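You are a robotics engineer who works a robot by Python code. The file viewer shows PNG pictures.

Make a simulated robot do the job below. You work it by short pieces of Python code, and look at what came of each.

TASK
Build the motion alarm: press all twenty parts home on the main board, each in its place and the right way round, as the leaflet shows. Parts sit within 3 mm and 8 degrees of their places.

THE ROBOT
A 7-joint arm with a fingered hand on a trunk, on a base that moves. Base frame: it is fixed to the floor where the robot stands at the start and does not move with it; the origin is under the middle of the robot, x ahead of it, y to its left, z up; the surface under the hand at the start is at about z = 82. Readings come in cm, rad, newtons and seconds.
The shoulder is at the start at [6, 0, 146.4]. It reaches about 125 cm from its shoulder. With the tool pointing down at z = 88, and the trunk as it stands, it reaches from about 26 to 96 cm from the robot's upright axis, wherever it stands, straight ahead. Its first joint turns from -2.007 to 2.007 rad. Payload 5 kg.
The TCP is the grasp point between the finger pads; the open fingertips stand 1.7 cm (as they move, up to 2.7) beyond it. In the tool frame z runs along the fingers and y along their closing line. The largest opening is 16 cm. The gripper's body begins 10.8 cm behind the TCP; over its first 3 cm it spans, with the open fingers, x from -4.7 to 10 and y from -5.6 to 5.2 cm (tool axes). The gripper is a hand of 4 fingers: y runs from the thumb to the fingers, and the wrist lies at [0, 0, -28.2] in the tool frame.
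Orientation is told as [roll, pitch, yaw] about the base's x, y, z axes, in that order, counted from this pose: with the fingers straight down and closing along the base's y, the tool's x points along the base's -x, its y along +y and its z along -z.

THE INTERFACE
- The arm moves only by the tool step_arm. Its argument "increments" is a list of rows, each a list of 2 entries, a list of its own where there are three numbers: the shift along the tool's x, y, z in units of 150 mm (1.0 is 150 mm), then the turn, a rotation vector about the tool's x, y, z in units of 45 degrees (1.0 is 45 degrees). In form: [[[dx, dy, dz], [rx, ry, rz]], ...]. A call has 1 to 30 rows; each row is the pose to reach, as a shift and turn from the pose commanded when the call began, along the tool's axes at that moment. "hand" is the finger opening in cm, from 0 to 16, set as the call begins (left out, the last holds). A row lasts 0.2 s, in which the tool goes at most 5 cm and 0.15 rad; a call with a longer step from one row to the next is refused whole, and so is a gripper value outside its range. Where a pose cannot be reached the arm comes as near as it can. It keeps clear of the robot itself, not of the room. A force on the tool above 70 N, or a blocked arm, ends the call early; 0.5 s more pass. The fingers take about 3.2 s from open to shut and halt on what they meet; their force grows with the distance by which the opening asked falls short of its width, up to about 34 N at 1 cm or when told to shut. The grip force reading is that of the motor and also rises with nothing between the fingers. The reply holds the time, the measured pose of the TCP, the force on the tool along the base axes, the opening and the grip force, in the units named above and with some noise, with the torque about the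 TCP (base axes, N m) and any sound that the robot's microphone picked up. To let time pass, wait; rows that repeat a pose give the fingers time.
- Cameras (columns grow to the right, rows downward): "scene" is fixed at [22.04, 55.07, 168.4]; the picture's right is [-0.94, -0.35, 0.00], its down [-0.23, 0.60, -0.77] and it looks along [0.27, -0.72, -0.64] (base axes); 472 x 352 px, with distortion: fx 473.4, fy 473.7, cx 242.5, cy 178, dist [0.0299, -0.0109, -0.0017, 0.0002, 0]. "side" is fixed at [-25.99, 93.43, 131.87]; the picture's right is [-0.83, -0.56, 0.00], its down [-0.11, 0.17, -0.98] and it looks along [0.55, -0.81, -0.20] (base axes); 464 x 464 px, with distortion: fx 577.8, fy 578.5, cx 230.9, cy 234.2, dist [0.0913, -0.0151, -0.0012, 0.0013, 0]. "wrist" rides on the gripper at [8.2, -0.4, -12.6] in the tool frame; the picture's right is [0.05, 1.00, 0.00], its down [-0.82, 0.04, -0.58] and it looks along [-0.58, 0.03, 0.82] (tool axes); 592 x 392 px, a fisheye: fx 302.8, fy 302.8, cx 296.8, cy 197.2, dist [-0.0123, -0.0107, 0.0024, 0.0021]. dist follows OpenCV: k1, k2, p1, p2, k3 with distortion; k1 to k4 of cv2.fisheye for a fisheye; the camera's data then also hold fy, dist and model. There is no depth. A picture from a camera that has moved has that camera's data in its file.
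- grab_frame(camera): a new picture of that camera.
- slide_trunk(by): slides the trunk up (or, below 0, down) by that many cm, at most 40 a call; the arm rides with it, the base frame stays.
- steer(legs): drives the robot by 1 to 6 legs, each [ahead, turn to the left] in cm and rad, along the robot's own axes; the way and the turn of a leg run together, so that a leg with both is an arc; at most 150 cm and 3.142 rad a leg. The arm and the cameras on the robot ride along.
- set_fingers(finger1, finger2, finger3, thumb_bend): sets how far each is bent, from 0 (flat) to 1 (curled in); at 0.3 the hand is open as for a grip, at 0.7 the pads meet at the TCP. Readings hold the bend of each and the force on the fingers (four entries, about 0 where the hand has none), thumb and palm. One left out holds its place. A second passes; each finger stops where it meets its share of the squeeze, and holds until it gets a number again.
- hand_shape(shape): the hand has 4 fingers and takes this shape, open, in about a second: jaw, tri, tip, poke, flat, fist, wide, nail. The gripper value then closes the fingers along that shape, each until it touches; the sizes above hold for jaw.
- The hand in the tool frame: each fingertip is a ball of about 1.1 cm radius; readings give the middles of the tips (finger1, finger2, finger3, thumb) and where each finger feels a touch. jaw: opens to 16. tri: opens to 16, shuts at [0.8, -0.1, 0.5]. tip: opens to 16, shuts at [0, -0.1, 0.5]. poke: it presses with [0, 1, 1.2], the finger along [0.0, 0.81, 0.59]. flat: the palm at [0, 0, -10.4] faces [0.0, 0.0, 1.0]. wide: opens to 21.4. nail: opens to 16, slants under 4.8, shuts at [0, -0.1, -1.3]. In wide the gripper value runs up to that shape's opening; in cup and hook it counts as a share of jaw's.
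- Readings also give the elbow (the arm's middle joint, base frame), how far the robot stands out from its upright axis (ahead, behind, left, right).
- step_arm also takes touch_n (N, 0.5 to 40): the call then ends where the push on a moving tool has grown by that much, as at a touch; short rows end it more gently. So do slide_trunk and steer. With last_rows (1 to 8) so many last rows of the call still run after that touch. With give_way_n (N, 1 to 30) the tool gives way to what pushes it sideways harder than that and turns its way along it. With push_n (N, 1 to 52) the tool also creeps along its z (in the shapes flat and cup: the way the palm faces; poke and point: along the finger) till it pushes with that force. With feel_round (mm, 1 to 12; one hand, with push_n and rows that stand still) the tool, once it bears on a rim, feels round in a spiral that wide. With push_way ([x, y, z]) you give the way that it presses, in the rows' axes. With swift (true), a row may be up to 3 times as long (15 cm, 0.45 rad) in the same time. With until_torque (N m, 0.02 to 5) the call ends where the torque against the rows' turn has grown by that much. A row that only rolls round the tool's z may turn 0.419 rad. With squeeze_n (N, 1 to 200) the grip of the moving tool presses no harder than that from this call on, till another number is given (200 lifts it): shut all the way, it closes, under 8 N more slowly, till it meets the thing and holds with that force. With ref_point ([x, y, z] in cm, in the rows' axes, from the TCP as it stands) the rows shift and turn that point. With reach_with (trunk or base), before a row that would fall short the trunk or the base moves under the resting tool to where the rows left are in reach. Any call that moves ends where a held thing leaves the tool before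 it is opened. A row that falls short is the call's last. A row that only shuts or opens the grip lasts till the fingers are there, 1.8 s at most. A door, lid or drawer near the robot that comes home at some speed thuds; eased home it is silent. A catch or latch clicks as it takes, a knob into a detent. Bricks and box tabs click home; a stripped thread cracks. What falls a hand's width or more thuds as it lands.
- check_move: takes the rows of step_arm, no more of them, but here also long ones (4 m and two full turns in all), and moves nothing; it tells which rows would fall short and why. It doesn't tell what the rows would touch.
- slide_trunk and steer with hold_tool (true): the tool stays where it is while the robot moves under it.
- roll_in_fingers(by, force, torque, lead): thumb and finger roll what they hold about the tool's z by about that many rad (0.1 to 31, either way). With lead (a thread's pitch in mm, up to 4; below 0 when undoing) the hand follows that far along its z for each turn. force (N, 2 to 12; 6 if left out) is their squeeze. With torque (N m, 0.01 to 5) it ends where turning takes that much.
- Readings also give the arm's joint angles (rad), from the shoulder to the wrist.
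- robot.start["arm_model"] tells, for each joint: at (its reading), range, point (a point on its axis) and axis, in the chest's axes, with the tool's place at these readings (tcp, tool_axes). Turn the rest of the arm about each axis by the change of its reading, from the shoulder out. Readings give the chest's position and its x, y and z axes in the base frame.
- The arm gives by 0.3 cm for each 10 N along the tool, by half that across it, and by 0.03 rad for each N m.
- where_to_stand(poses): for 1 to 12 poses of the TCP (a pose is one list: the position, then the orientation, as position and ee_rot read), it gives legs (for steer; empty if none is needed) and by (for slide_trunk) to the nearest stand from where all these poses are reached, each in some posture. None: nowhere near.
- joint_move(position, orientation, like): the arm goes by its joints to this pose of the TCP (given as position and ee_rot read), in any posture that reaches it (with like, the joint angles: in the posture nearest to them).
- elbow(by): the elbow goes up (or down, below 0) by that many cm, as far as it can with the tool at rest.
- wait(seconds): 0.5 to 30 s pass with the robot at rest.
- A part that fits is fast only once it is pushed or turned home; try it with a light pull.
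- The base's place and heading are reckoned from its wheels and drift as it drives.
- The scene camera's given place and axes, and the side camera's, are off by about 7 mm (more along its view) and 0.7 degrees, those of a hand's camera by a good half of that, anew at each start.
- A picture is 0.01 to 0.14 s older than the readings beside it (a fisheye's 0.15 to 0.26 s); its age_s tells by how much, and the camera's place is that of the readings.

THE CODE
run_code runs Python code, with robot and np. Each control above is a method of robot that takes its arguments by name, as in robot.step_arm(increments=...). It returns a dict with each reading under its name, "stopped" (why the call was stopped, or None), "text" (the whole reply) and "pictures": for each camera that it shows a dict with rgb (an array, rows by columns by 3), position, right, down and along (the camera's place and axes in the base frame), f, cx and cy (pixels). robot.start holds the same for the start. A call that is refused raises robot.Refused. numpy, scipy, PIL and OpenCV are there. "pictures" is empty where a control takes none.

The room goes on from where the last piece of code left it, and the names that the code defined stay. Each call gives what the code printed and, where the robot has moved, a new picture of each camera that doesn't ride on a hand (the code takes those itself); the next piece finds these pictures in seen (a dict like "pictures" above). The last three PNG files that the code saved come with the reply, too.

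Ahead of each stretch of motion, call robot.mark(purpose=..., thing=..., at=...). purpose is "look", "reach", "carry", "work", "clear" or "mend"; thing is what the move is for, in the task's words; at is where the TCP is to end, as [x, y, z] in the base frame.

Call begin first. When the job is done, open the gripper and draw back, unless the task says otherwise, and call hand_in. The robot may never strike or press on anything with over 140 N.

Request:
begin()

```text
The code runs in /workdir/runs/start0.
clock: 0.0
position: [51.07, 31.95, 125.1]
ee_rot: [0.0, -0.001, -0.001]
ft_force: [0.7, 0.6, 0.6]
ft_torque: [0.01, 0.01, -0.03]
gripper_width: 16.01
grasp_force: 0.0
shape: jaw
bend: [0.3, 0.3, 0.3, 0.3]
finger forces: [0.0, 0.0, 0.0, 0.0, 0.1, 0.0]
fingertips: [[2.98, 9.02, 0.68], [-0.04, 8.95, 0.69], [-3.05, 8.99, 0.68], [-0.03, -9.1, 0.38]]
joint angles: [-0.934, 0.489, -0.38, 2.093, 0.307, 0.613, -1.23]
elbow: [23.08, 20.78, 188.8]
trunk travel left (down, up): [-81.9, 17.1]
robot x, y, heading: [0.03, -0.16, 0.001]
stands out: [57.6, 31.0, 42.2, 35.0]
chest position: [-0.1, 0.01, 146.31]
chest axes: [[1.0, 0.0, -0.0001], [0.0, 1.0, -0.0002], [0.0001, 0.0002, 1.0]]
at 0 s; pictures: scene, side
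```

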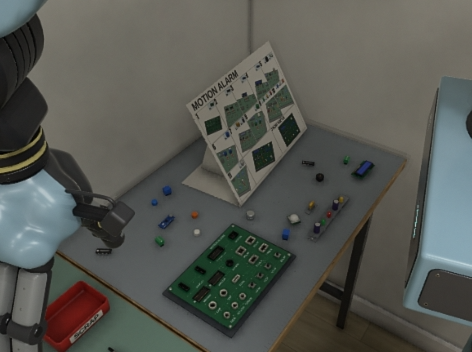

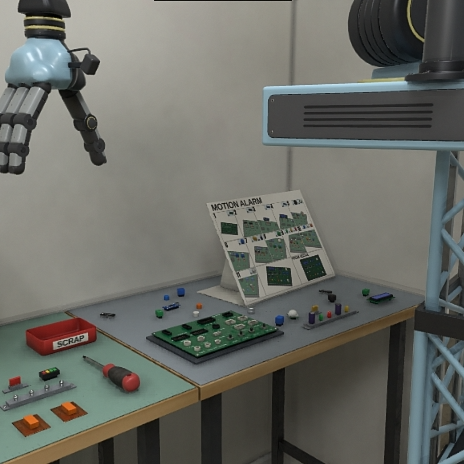

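```python
import numpy as np, cv2, os
from PIL import Image
print(os.getcwd())
s=robot.start
for k,v in s.items():
    if k not in('pictures','text'): print(k,v)
for k,p in s['pictures'].items():
    print(k,{a:b for a,b in p.items() if a!='rgb'})
def save(img,name,scale=1,crop=None):
    if crop is not None:
        x0,y0,x1,y1=crop; img=img[y0:y1,x0:x1]
    img=np.ascontiguousarray(img).astype(np.uint8)
    if scale!=1: img=cv2.resize(img,None,fx=scale,fy=scale,interpolation=cv2.INTER_CUBIC)
    Image.fromarray(img).save(name)
r=robot.grab_frame(camera='wrist')
print(r['text'])
w=r['pictures']['wrist']
print({a:b for a,b in w.items() if a!='rgb'})
save(w['rgb'],'w.png',2)
save(s['pictures']['scene']['rgb'],'sc.png',3)
save(s['pictures']['side']['rgb'],'si.png',3,(0,160,464,464))
```

```text
/workdir/runs/start0
stopped None
clock 0.0
position [51.07, 31.95, 125.1]
ee_rot [0.0, -0.001, -0.001]
ft_force [0.7, 0.6, 0.6]
ft_torque [0.01, 0.01, -0.03]
gripper_width 16.01
grasp_force 0.0
shape jaw
bend [0.3, 0.3, 0.3, 0.3]
finger forces [0.0, 0.0, 0.0, 0.0, 0.1, 0.0]
fingertips [[2.98, 9.02, 0.68], [-0.04, 8.95, 0.69], [-3.05, 8.99, 0.68], [-0.03, -9.1, 0.38]]
joint angles [-0.934, 0.489, -0.38, 2.093, 0.307, 0.613, -1.23]
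elbow [23.08, 20.78, 188.8]
trunk travel left (down, up) [-81.9, 17.1]
robot x, y, heading [0.03, -0.16, 0.001]
stands out [57.6, 31.0, 42.2, 35.0]
chest position [-0.1, 0.01, 146.31]
chest axes [[1.0, 0.0, -0.0001], [0.0, 1.0, -0.0002], [0.0001, 0.0002, 1.0]]
arm_model {'at': [-0.93393, 0.48869, -0.37961, 2.09282, 0.30788, 0.61279, -1.22976], 'range': [[-1.95477, 1.95477], [-0.31416, 2.70526], [-2.56563, 2.56563], [0.03491, 2.56563], [-2.86234, 2.86234], [-2.00713, 2.00713], [-3.00197, 3.00197]], 'point': [[5.99, -0.03, -9.99], [5.99, -0.03, 0.01], [10.17, 5.62, 13.23], [23.32, 20.7, 42.21], [34.05, 25.89, 32.51], [51.03, 31.92, 6.87], [51.02, 31.92, -0.13]], 'axis': [[0.0001, 0.0002, -1.0], [-0.804, 0.5947, 0.0001], [0.2791, 0.3773, 0.883], [-0.5521, 0.8154, -0.1739], [0.5418, 0.1924, -0.8182], [-0.3341, 0.9425, 0.0004], [-0.0003, 0.0003, -1.0]], 'slides': [False, False, False, False, False, False, False], 'tcp': [51.02, 31.93, -21.3], 'tool_axes': [[-1.0, 0.0003, 0.0003], [0.0003, 1.0, 0.0003], [-0.0003, 0.0003, -1.0]]}
scene {'position': array([ 22.04,  55.07, 168.4 ]), 'right': array([-0.9353, -0.3538,  0.    ]), 'down': array([-0.2256,  0.5964, -0.7704]), 'along': array([ 0.2725, -0.7205, -0.6376]), 'f': 473.4, 'cx': 242.5, 'cy': 178.0, 'fy': 473.7, 'dist': array([ 0.0299, -0.0109, -0.0017,  0.0002,  0.    ]), 'model': 'radial', 'age_s': 0.022}
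wrist {'position': array([ 42.69,  31.53, 137.62]), 'right': array([-5.050e-02,  9.987e-01,  5.000e-04]), 'down': array([0.816 , 0.0409, 0.5764]), 'along': array([ 0.5757,  0.0295, -0.8171]), 'f': 302.8, 'cx': 296.8, 'cy': 197.2, 'fy': 302.8, 'dist': array([-0.0123, -0.0107,  0.0024,  0.0021]), 'model': 'fisheye', 'age_s': 0.214}
side {'position': array([-25.99,  93.43, 131.87]), 'right': array([-0.8251, -0.565 ,  0.    ]), 'down': array([-0.1146,  0.1674, -0.9792]), 'along': array([ 0.5533, -0.8079, -0.2028]), 'f': 577.8, 'cx': 230.9, 'cy': 234.2, 'fy': 578.5, 'dist': array([ 0.0913, -0.0151, -0.0012,  0.0013,  0.    ]), 'model': 'radial', 'age_s': 0.049}
taken
{'position': array([ 42.69,  31.53, 137.62]), 'right': array([-5.050e-02,  9.987e-01,  5.000e-04]), 'down': array([0.816 , 0.0409, 0.5764]), 'along': array([ 0.5757,  0.0295, -0.8171]), 'f': 302.8, 'cx': 296.8, 'cy': 197.2, 'fy': 302.8, 'dist': array([-0.0123, -0.0107,  0.0024,  0.0021]), 'model': 'fisheye', 'age_s': 0.214}
at 0 s; pictures: w.png, sc.png, si.png
```

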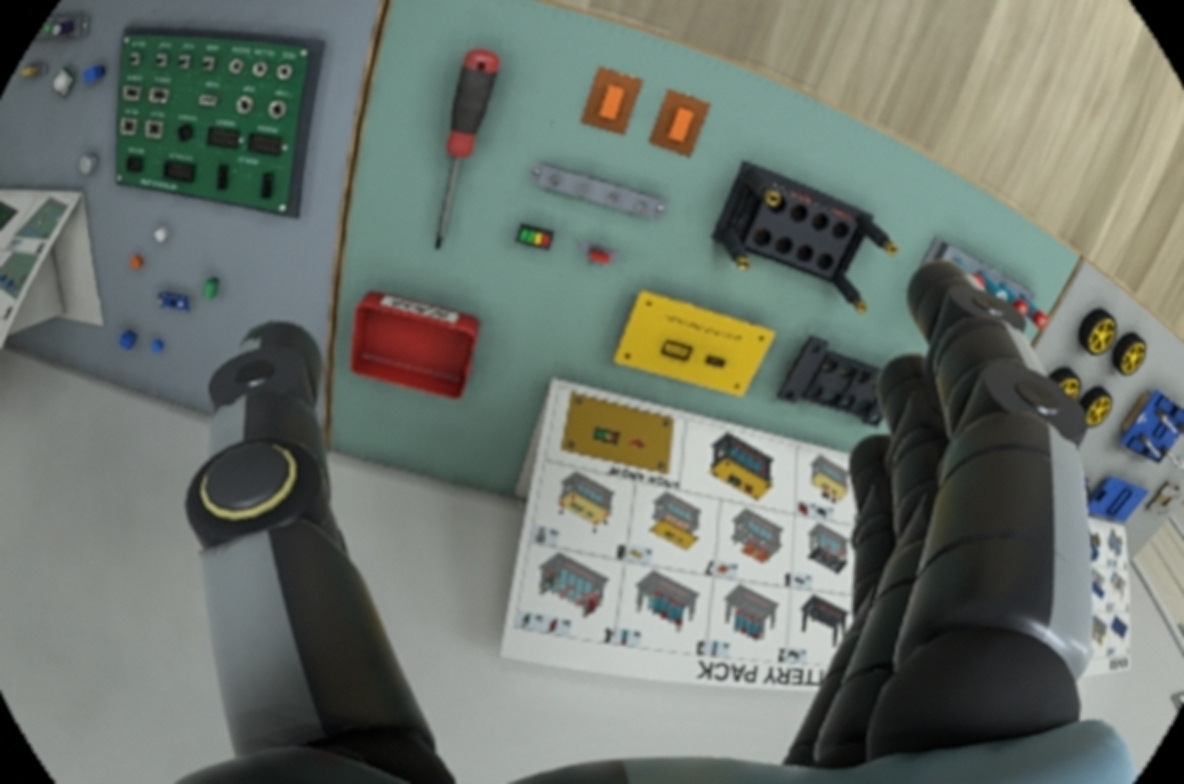

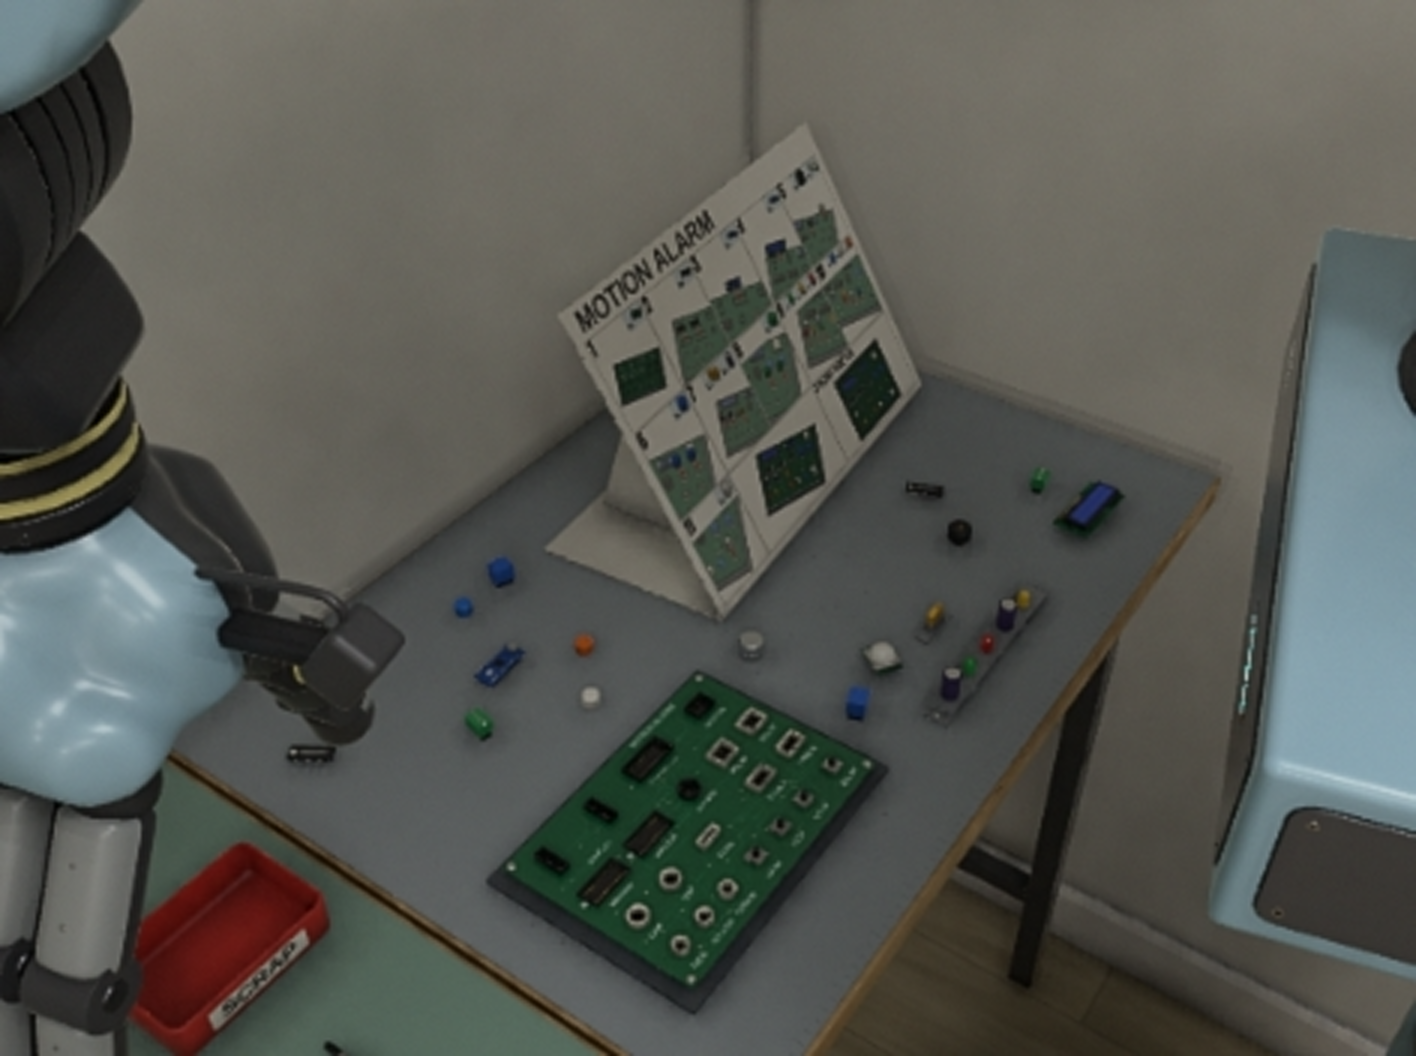

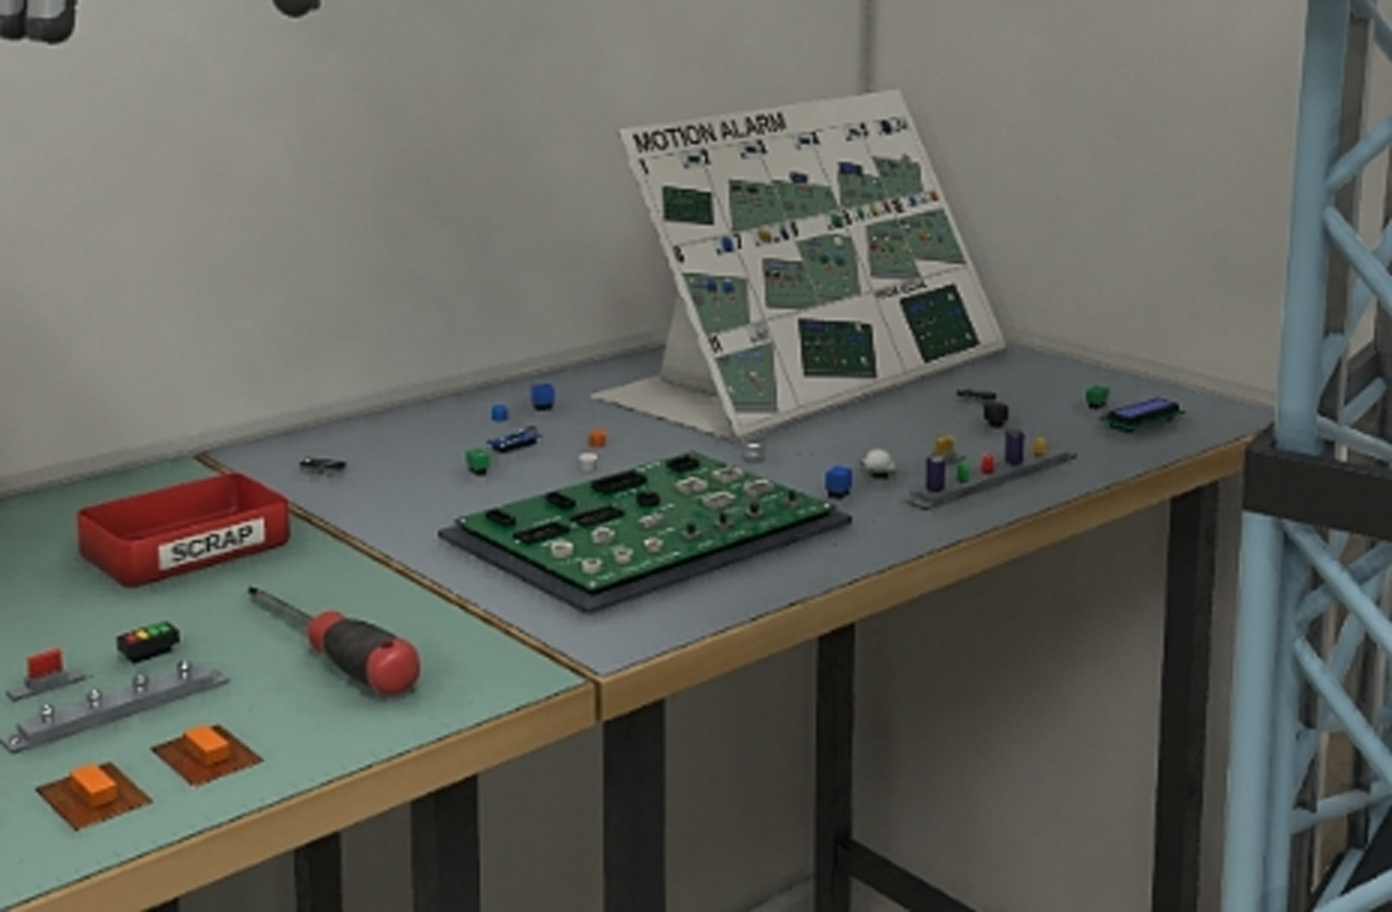

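```python
from scipy.spatial.transform import Rotation as Rot
def Kof(p): return np.array([[p['f'],0,p['cx']],[0,p.get('fy',p['f']),p['cy']],[0,0,1.]])
def Rof(p):
    R=np.array([p['right'],p['down'],p['along']],float)
    u,_,vt=np.linalg.svd(R); return u@vt
def rays(p,uv):
    uv=np.array(uv,float).reshape(-1,1,2)
    if p['model']=='fisheye': n=cv2.fisheye.undistortPoints(uv,Kof(p),np.array(p['dist'],float))
    else: n=cv2.undistortPoints(uv,Kof(p),np.array(p['dist'],float))
    n=n.reshape(-1,2); d=np.c_[n,np.ones(len(n))]@Rof(p)
    return d/np.linalg.norm(d,axis=1)[:,None]
def back(p,uv,z):
    d=rays(p,uv); t=(z-p['position'][2])/d[:,2]
    return p['position']+d*t[:,None]
def proj(p,P):
    P=np.array(P,float).reshape(-1,3); c=(P-p['position'])@Rof(p).T
    if p['model']=='fisheye':
        r=np.hypot(c[:,0],c[:,1]); th=np.arctan2(r,c[:,2]); k=p['dist']
        td=th*(1+k[0]*th**2+k[1]*th**4+k[2]*th**6+k[3]*th**8); s_=td/np.maximum(r,1e-9)
        return np.c_[p['f']*c[:,0]*s_+p['cx'],p['fy']*c[:,1]*s_+p['cy']]
    x=c[:,0]/c[:,2]; y=c[:,1]/c[:,2]; k1,k2,p1,p2,k3=p['dist']; r2=x*x+y*y
    f=1+k1*r2+k2*r2**2+k3*r2**3
    return np.c_[p['f']*(x*f+2*p1*x*y+p2*(r2+2*x*x))+p['cx'],p['fy']*(y*f+p1*(r2+2*y*y)+2*p2*x*y)+p['cy']]
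def tri(obs):
    A=np.zeros((3,3));b=np.zeros(3);L=[]
    for p,uv in obs:
        d=rays(p,uv)[0];M=np.eye(3)-np.outer(d,d);A+=M;b+=M@p['position'];L.append((M,p['position']))
    X=np.linalg.solve(A,b); return X,[round(float(np.linalg.norm(M@(X-c))),2) for M,c in L]
def grab(cam='wrist',n=8):
    ps=[robot.grab_frame(camera=cam)['pictures'][cam] for i in range(n)]
    p=dict(ps[-1]); p['rgb']=np.mean([q['rgb'].astype(np.float32) for q in ps],0)
    for k in('position','right','down','along'): p[k]=np.mean([q[k] for q in ps],0)
    p['all']=ps
    return p
import time
t=time.time()
SC=grab('scene',12); SI=grab('side',12); W0=grab('wrist',8)
print(time.time()-t)
print([q['position'] for q in W0['all']])
print(robot.grab_frame(camera='wrist').keys())
def ortho(p,x0,x1,y0,y1,z,ppc=20):
    # image up = +x, image left = +y
    xs=x1-(np.arange(int((x1-x0)*ppc))+.5)/ppc; ys=y1-(np.arange(int((y1-y0)*ppc))+.5)/ppc
    X,Y=np.meshgrid(xs,ys,indexing='ij'); P=np.c_[X.ravel(),Y.ravel(),np.full(X.size,z)]
    uv=proj(p,P).reshape(X.shape+(2,)).astype(np.float32)
    return cv2.remap(p['rgb'].astype(np.float32),uv[...,0],uv[...,1],cv2.INTER_CUBIC).clip(0,255)
def grid(img,x1,y1,ppc,step=5):
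    img=np.ascontiguousarray(img.astype(np.uint8)); H,Wd=img.shape[:2]
    for x in np.arange(np.floor(x1/step)*step,x1-H/ppc,-step):
        v=int((x1-x)*ppc); cv2.line(img,(0,v),(12,v),(255,255,0),1); cv2.putText(img,'%g'%x,(14,v+4),0,.45,(255,255,0),1)
        for y in np.arange(np.floor(y1/step)*step,y1-Wd/ppc,-step):
            cv2.circle(img,(int((y1-y)*ppc),v),1,(255,255,0),-1)
    for y in np.arange(np.floor(y1/step)*step,y1-Wd/ppc,-step):
        u=int((y1-y)*ppc); cv2.line(img,(u,0),(u,12),(255,255,0),1); cv2.putText(img,'%g'%y,(u-10,26),0,.45,(255,255,0),1)
    return img
save(grid((ortho(SC,10,95,-80,20,82,12)*1.4).clip(0,255),95,20,12),'o.png')
pairs={'blue relay far':((501,572),(543,396)),'orange':((584,645),(597,438)),'white':((590,697),(588,461)),'buzz':((959,532),(995,412)),'leafTL':((559,316),(619,130)),'leafTR':((807,124),(900,90)),'leafBL':((722,617),(738,436)),'leafBR':((921,384),(1005,347)),'mat':((695,1012),(590,610)),'matR':((889,768),(853,518)),'matL':((487,881),(438,534))}
for k,(a,b) in pairs.items():
    X,e=tri([(SC,((a[0]+.5)/3-.5,(a[1]+.5)/3-.5)),(SI,((b[0]+.5)/3-.5,(b[1]+.5)/3-.5+160))]); print(k,X.round(1),e)
save((SC['rgb']*1.4).clip(0,255),'sc.png',8,(175,35,315,215))
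save((SI['rgb']*1.3).clip(0,255),'si.png',9,(200,182,342,312))
```

```text
12.785088777542114
[array([ 42.69,  31.53, 137.62]), array([ 42.69,  31.53, 137.62]), array([ 42.69,  31.53, 137.62]), array([ 42.69,  31.53, 137.62]), array([ 42.69,  31.53, 137.62]), array([ 42.69,  31.53, 137.62]), array([ 42.69,  31.53, 137.62]), array([ 42.69,  31.53, 137.62])]
dict_keys(['stopped', 'text', 'taken', 'pictures'])
blue relay far [ 76.9 -30.7  81.6] [0.21, 0.21]
orange [ 65.8 -25.   81.1] [0.12, 0.12]
white [ 62.6 -19.4  81.2] [0.17, 0.17]
buzz [ 38.7 -51.   81.7] [0.13, 0.13]
leafTL [ 71.2 -35.7 107.3] [0.2, 0.2]
leafTR [ 64.3 -79.4 107.1] [0.07, 0.07]
leafBL [ 55.7 -32.8  81. ] [0.16, 0.16]
leafBR [ 49.  -76.2  80.5] [0.19, 0.19]
mat [43.2  5.3 81.6] [0.14, 0.14]
matR [ 36.8 -20.4  81.4] [0.03, 0.03]
matL [61.7  0.6 81.4] [0.17, 0.17]
at 0 s; pictures: o.png, sc.png, si.png
```

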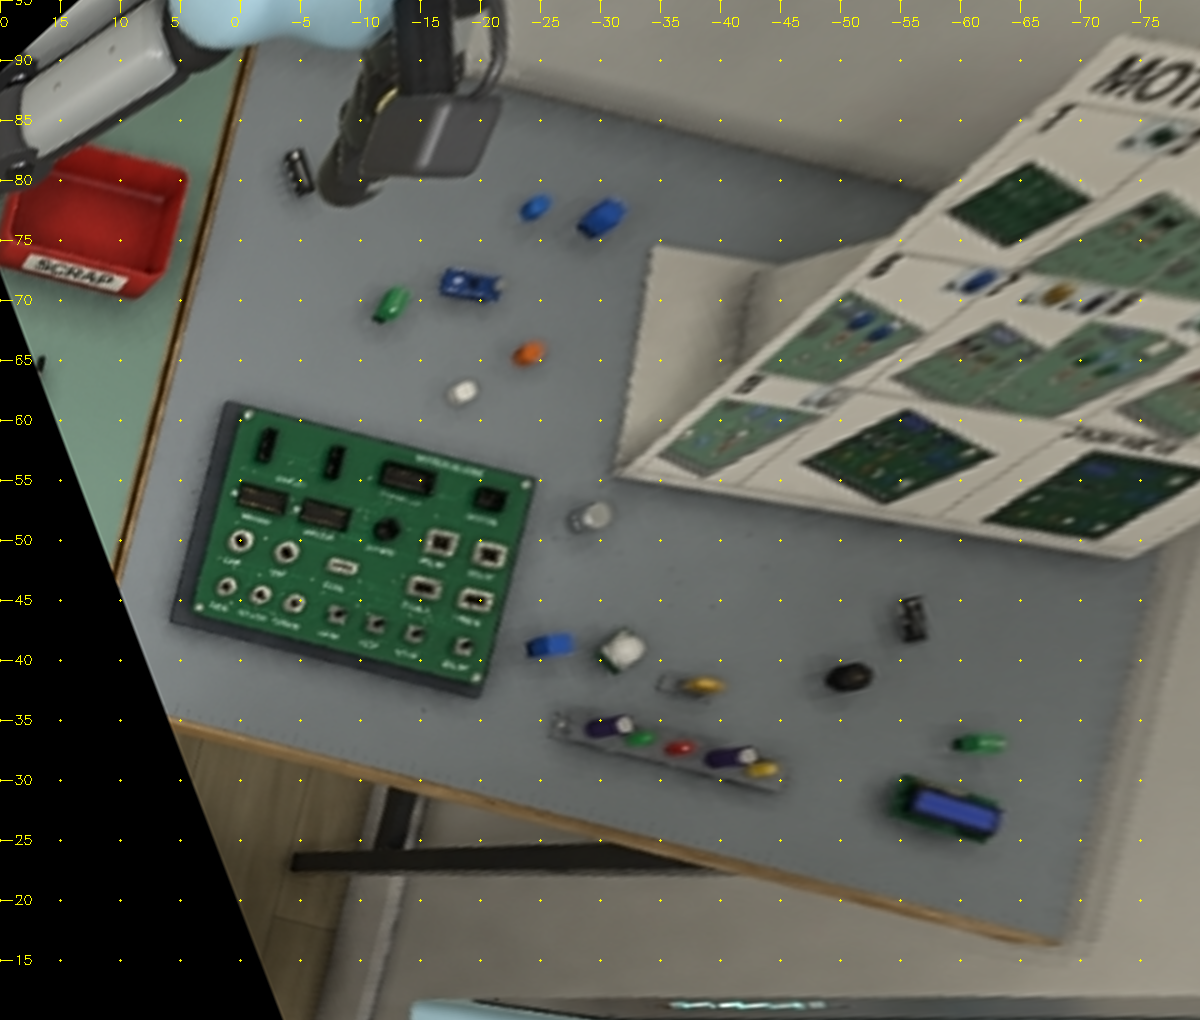

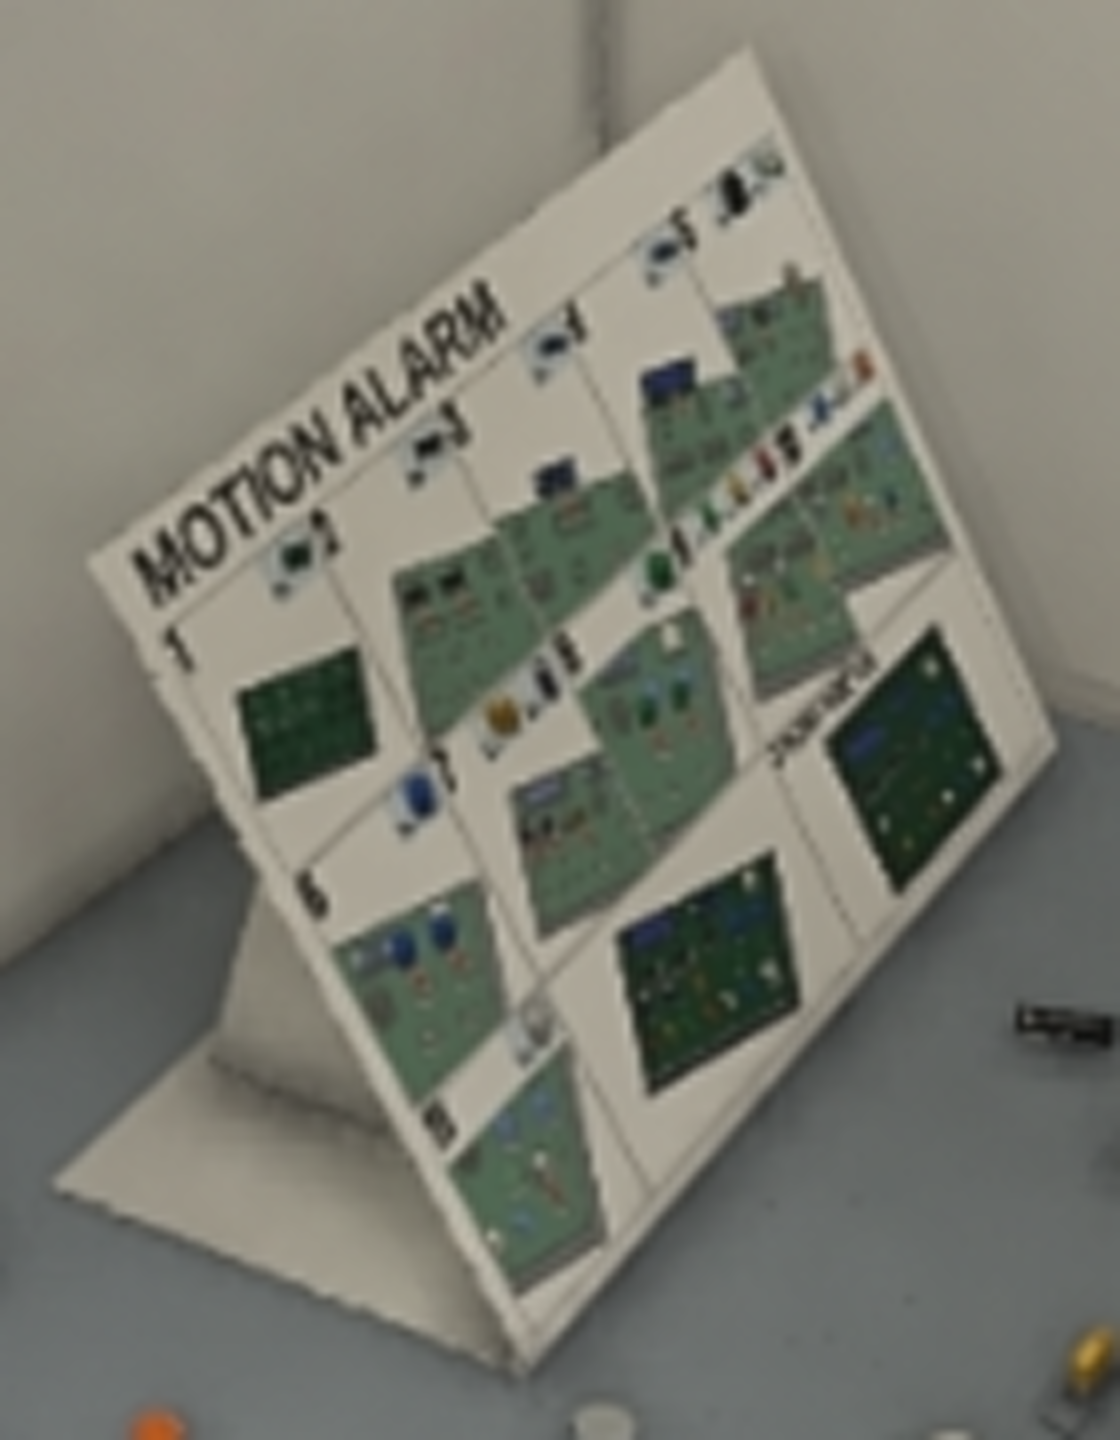

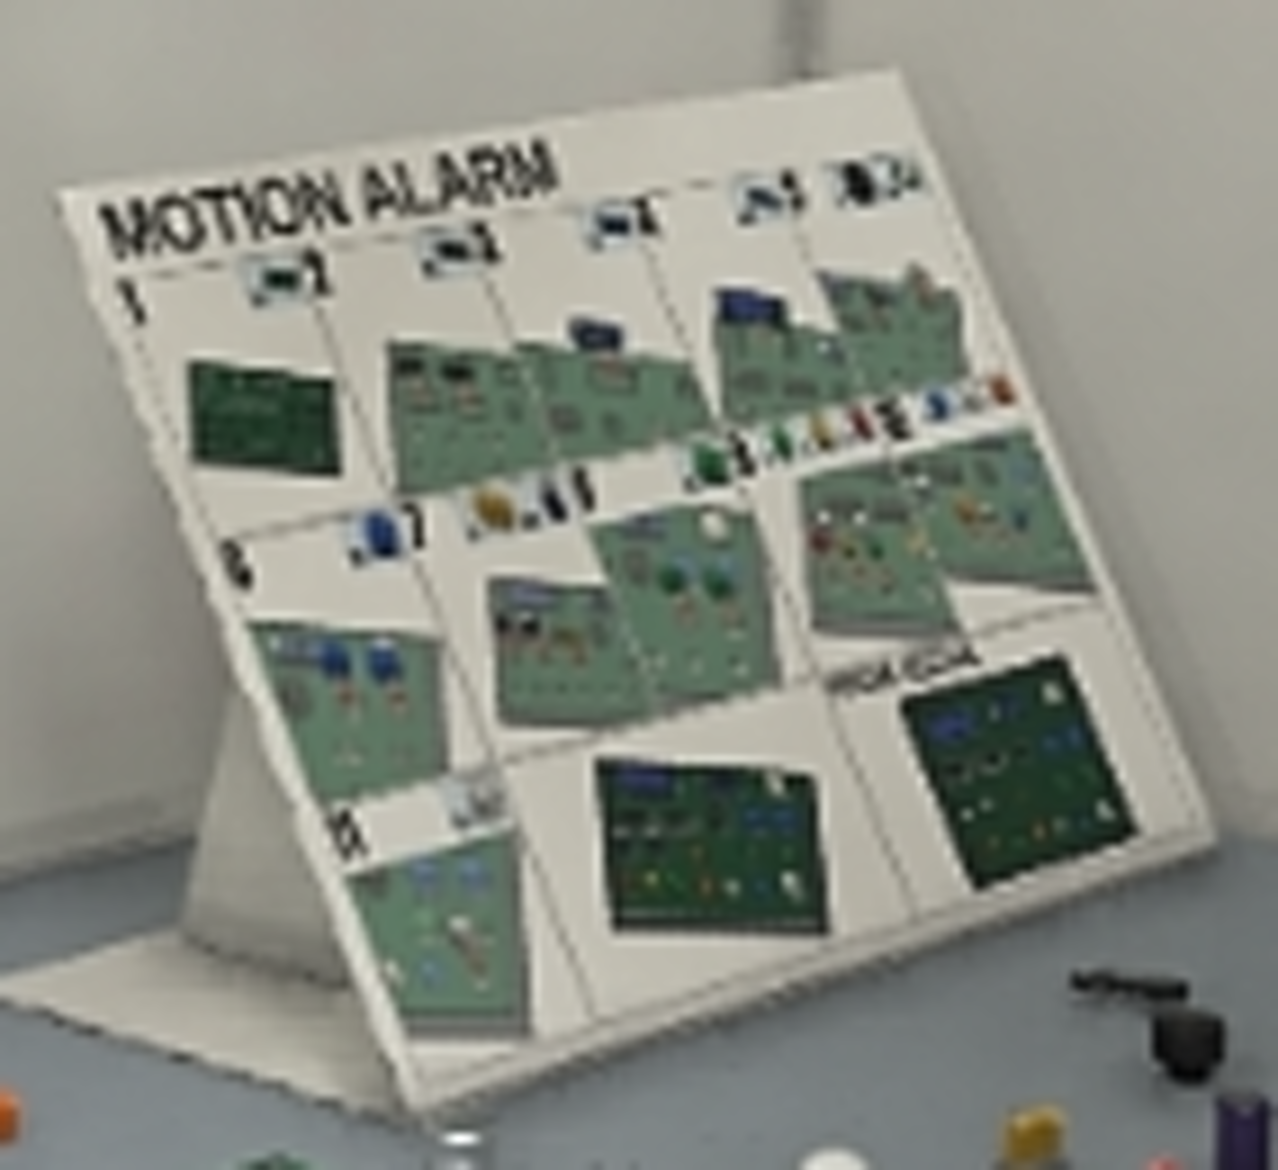

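```python
R0=np.diag([-1.,1,-1])
def R_of(rpy): return Rot.from_euler('xyz',rpy).as_matrix()@R0
def rpy_of(R): return Rot.from_matrix(R@R0).as_euler('xyz')
def Ryaw(yaw,tilt=0,side=0):
    # tilt>0: fingers point away from the camera side (forward); degrees
    return Rot.from_euler('z',yaw,degrees=True).as_matrix()@Rot.from_euler('y',-tilt,degrees=True).as_matrix()@Rot.from_euler('x',side,degrees=True).as_matrix()@R0
LAST=dict(robot.start); LOG=[]
def upd(r):
    global LAST
    LAST=r; LOG.append({k:v for k,v in r.items() if k!='pictures'}); return r
def cur(): return np.array(LAST['position'],float),R_of(LAST['ee_rot'])
def brief(r=None):
    r=r or LAST
    print('t',r['clock'],'pos',r['position'],'rpy',np.degrees(r['ee_rot']).round(1),'F',r['ft_force'],'T',r['ft_torque'],'w',r['gripper_width'],'g',r['grasp_force'],'stop',r['stopped'])
def rows_of(poses,p0=None,Rc=None):
    if p0 is None: p0,Rc=cur()
    return [[list(map(float,Rc.T@(np.array(p)-p0)/15.)),list(map(float,Rot.from_matrix(Rc.T@R).as_rotvec()/(np.pi/4)))] for p,R in poses]
from scipy.ndimage import gaussian_filter1d
def path(wps,v=4.0,w=0.125,blend=2.0,endslow=1.0,start=None):
    # wps: list of (pos,R); smooth path from the present pose with rounded corners and eased ends
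    P=[start or cur()]+[(np.array(p,float),R) for p,R in wps]
    pts=[];qs=[]
    for (a,Ra),(b,Rb) in zip(P[:-1],P[1:]):
        rv=Rot.from_matrix(Rb@Ra.T).as_rotvec()
        L=max(np.linalg.norm(b-a),np.linalg.norm(rv)/w*v,0.05); n=max(2,int(L/0.05))
        for t in np.arange(n)/n:
            pts.append(a+(b-a)*t); qs.append(Rot.from_matrix(Rot.from_rotvec(rv*t).as_matrix()@Ra).as_quat())
    pts.append(P[-1][0]); qs.append(Rot.from_matrix(P[-1][1]).as_quat())
    pts=np.array(pts);qs=np.array(qs)
    for i in range(1,len(qs)):
        if qs[i]@qs[i-1]<0: qs[i]*=-1
    if blend>0 and len(wps)>1:
        sg=blend/0.05/2; pad=int(4*sg)+1
        f=lambda A: gaussian_filter1d(np.pad(A,((pad,pad),(0,0)),mode='edge'),sg,axis=0,mode='nearest')
        pts=f(pts);qs=f(qs)
    Rs=Rot.from_quat(qs)
    ds=np.maximum(np.linalg.norm(np.diff(pts,axis=0),axis=1)/v,(Rs[1:]*Rs[:-1].inv()).magnitude()/w)+1e-9
    S=np.r_[0,np.cumsum(ds)]; T=S[-1]
    n=2
    while True:
        i=np.arange(n)+.5; sp=np.minimum(1,np.minimum(i/2.0,(n-i)/(2.5*endslow)))
        if sp.sum()>=T: break
        n+=1
    ss=np.cumsum(sp)/sp.sum()*T
    out=[]
    for s_ in ss:
        x=np.interp(s_,S,np.arange(len(S))); k=min(int(x),len(S)-2); fr=x-k
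        out.append((pts[k]*(1-fr)+pts[k+1]*fr,Rot.from_quat(qs[k]*(1-fr)+qs[k+1]*fr).as_matrix()))
    out[-1]=P[-1]
    return out
def check(wps,**k):
    ps=path(wps,**k); idx=np.unique(np.linspace(0,len(ps)-1,min(30,len(ps))).round().astype(int))
    r=robot.check_move(increments=rows_of([ps[i] for i in idx])); print(len(ps),'rows:',r['text']); return r
def go(wps,v=4.0,w=0.125,blend=2.0,endslow=1.0,quiet=False,**kw):
    ps=path(wps,v,w,blend,endslow)
    if len(ps)>30: ps=path(wps,max(v,4.8),0.145,blend,endslow)
    base=cur()
    while ps:
        ch,ps=ps[:30],ps[30:]
        r=upd(robot.step_arm(increments=rows_of(ch,*base),**kw)); base=ch[-1]
        if r['stopped']: break
    if not quiet: brief()
    return r
CAMT=np.array([8.2,-0.4,-12.6])
p0,Rc=cur(); print(Rc.T@(W0['position']-p0), Rof(W0)@Rc)
VIEWS={}
def look(name,n=6):
    p=grab('wrist',n); p['tcp']=cur(); p['read']={k:v for k,v in LAST.items() if k not in('pictures',)}
    p.pop('all'); VIEWS[name]=p; return p
W0['tcp']=cur(); VIEWS['start']=W0
Rb=Ryaw(-14,-15); cam=np.array([46.5,-9.3,104.0]); tp=cam-Rb@CAMT; print(tp)
check([(tp+[0,8,10],Rb),(tp,Rb)],blend=6)
robot.mark(purpose='look',thing='main board',at=tp.tolist())
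r=go([(tp+[0,8,10],Rb),(tp,Rb)],blend=6)
print(r['text']); print(r.keys())
B1=look('board1',10)
save(B1['rgb'][::-1,::-1],'w.png',2.5)
save(grid(ortho(B1,35,65,-28,8,82.3,36),65,8,36,2),'o.png')
```

```text
[  8.36705162  -0.42837979 -12.52837331] [[ 5.14639054e-02  9.98674696e-01 -5.64441125e-04]
 [-8.16628075e-01  4.17572896e-02 -5.75651731e-01]
 [-5.74865248e-01  3.00862247e-02  8.17694788e-01]]
[ 51.11783434 -10.03910996  89.70701842]
16 rows: every row is in reach
fingertips at the last pose, as now bent (base frame): [[50.2, -0.6, 89.8], [53.0, -1.3, 89.0], [55.9, -2.0, 88.2], [48.7, -18.9, 89.3]]
t 3.7 pos [50.89, -9.93, 89.82] rpy [  0.1  15.1 -13.8] F [0.2, -0.4, -0.2] T [0.0, 0.04, -0.01] w 16.01 g 0.0 stop None
clock: 3.7
position: [50.89, -9.93, 89.82]
ee_rot: [0.002, 0.263, -0.241]
ft_force: [0.2, -0.4, -0.2]
ft_torque: [0.0, 0.04, -0.01]
gripper_width: 16.01
grasp_force: 0.0
shape: jaw
bend: [0.3, 0.3, 0.3, 0.3]
finger forces: [0.0, 0.1, 0.0, 0.0, 0.0, 0.1]
fingertips: [[2.99, 9.01, 0.59], [0.03, 9.02, 0.6], [-3.05, 9.03, 0.59], [-0.03, -9.1, 0.38]]
joint angles: [0.091, 1.159, -0.145, 1.957, 0.49, 0.332, -1.986]
elbow: [53.34, -5.1, 162.09]
joints allow a turn about the tool's z of: [5.585, -2.443]
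trunk travel left (down, up): [-81.9, 17.1]
robot x, y, heading: [0.03, -0.16, 0.001]
stands out: [64.3, 31.0, 35.0, 35.0]
chest position: [0.01, 0.08, 146.41]
chest axes: [[1.0, 0.0, 0.0], [0.0, 1.0, 0.0001], [0.0, -0.0001, 1.0]]
dict_keys(['stopped', 'text', 'clock', 'position', 'ee_rot', 'ft_force', 'ft_torque', 'gripper_width', 'grasp_force', 'shape', 'bend', 'finger forces', 'fingertips', 'joint angles', 'elbow', "joints allow a turn about the tool's z of", 'trunk travel left (down, up)', 'robot x, y, heading', 'stands out', 'chest position', 'chest axes', 'pictures'])
at 4 s; pictures: scene, side, w.png, o.png
```

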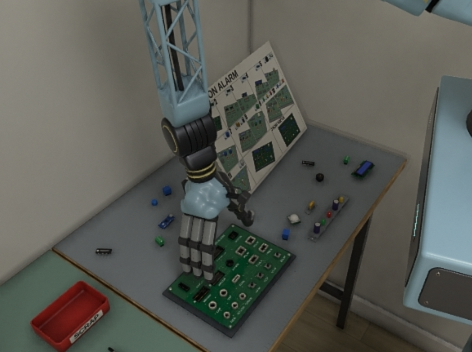

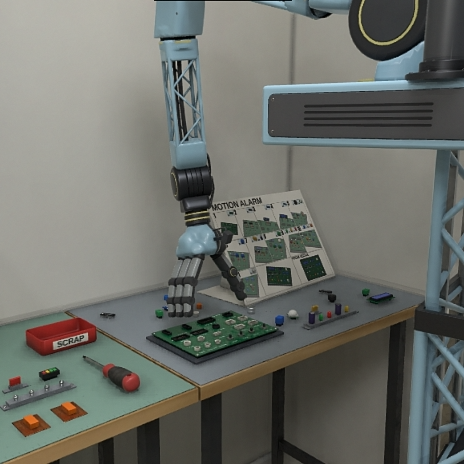

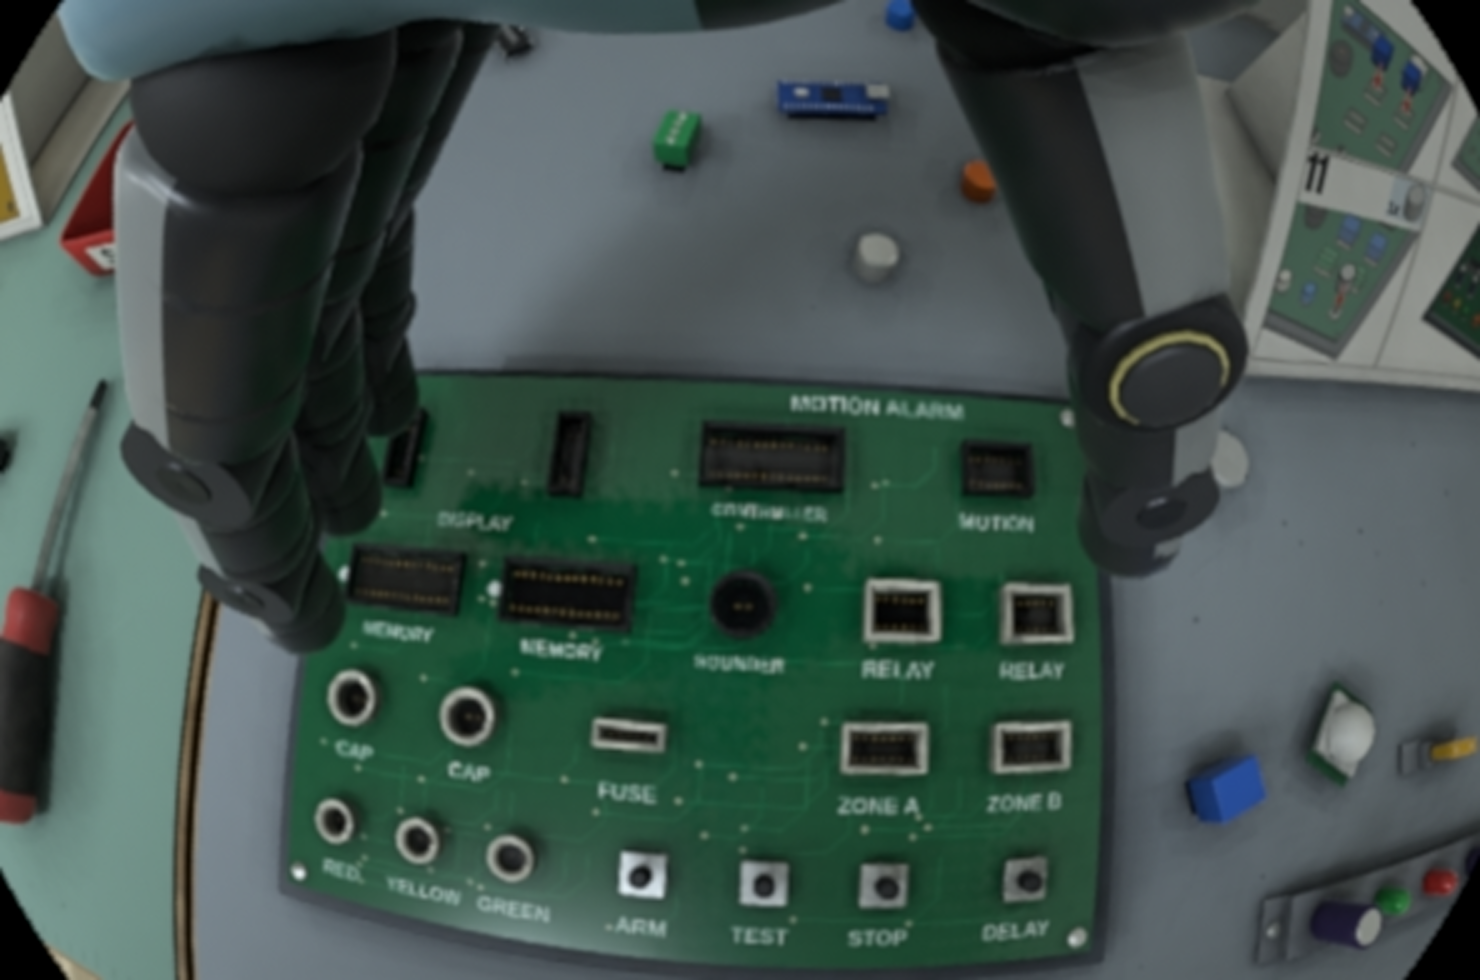

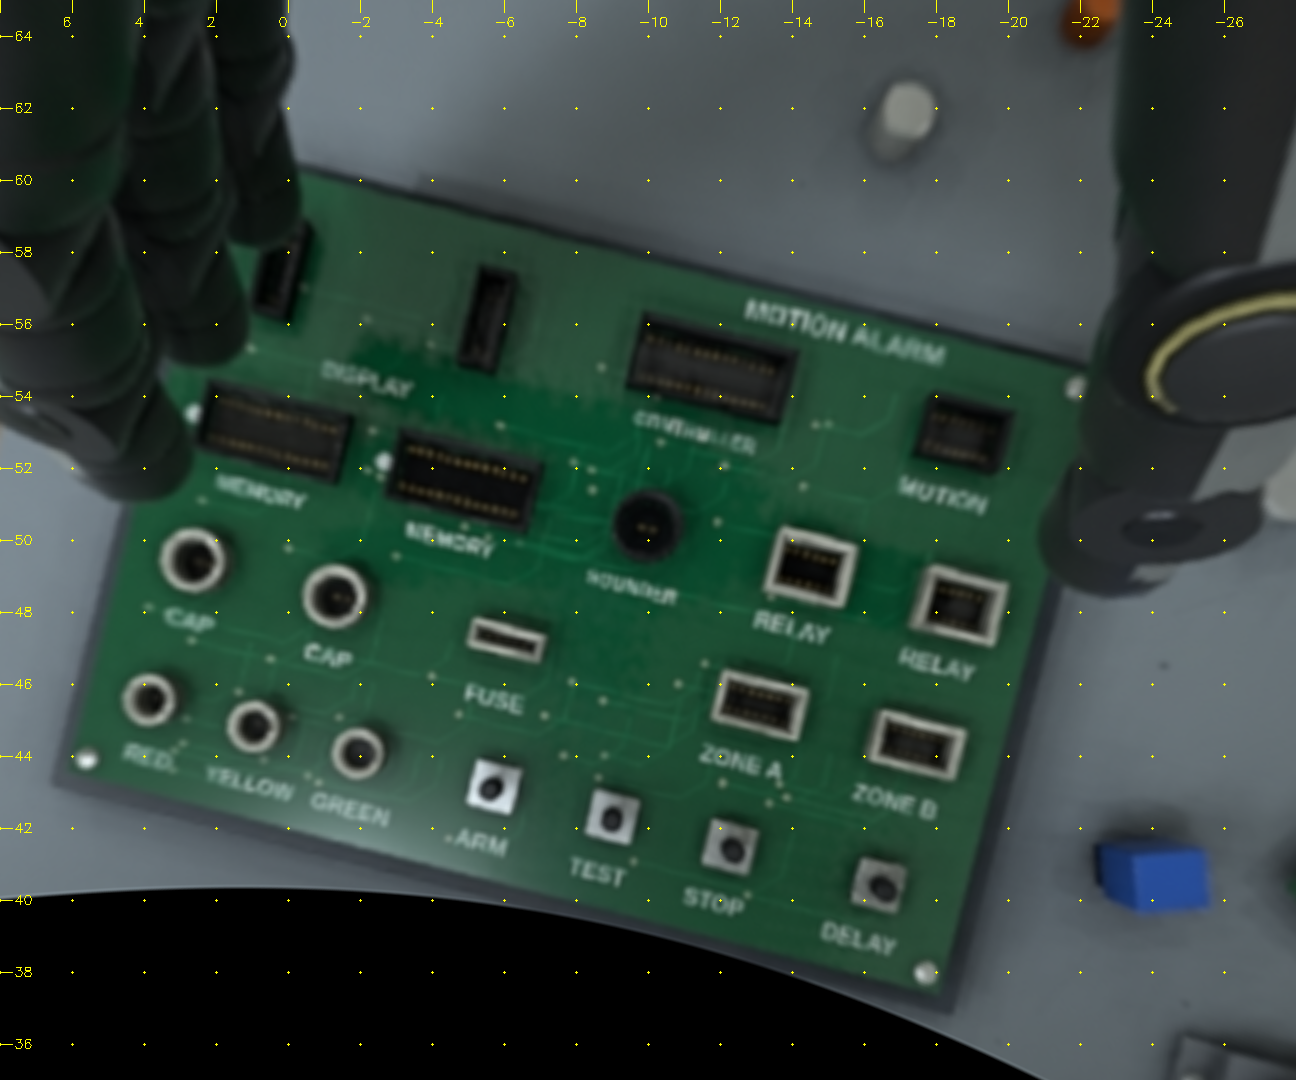

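```python
p0,Rc=cur(); print(Rc.T@(B1['position']-p0), Rof(B1)@Rc)
for i in range(3):
    r=robot.grab_frame(camera='wrist'); q=r['pictures']['wrist']; print(q['position'],q['right'],q['along'],r['taken'],r['text'])
print(r['pictures']['wrist']['position']-B1['position'])
def flipuv(u,v,sc,x0=0,y0=0): return (591-((u+.5)/sc-.5+x0),391-((v+.5)/sc-.5+y0))
save(W0['rgb'][::-1,::-1],'a.png',8,(420,205,592,385))
save((SC['rgb']*1.4).clip(0,255),'b.png',8,(150,205,310,345))
save((SI['rgb']*1.3).clip(0,255),'c.png',9,(140,290,295,370))
```

```text
[  8.27134997  -0.52141413 -12.34515277] [[ 5.26105397e-02  9.98615100e-01  1.18639726e-04]
 [-8.14837373e-01  4.29971655e-02 -5.78092812e-01]
 [-5.77297312e-01  3.03171028e-02  8.15971008e-01]]
[ 46.12  -9.32 103.89] [0.1895 0.9817 0.0155] [ 0.343  -0.0514 -0.9379]  taken
[ 46.12  -9.32 103.89] [0.1895 0.9817 0.0155] [ 0.343  -0.0514 -0.9379]  taken
[ 46.12  -9.32 103.89] [0.1895 0.9817 0.0155] [ 0.343  -0.0514 -0.9379]  taken
[ 0.00000000e+00 -1.77635684e-15 -1.42108547e-14]
at 4 s; pictures: a.png, b.png, c.png
```

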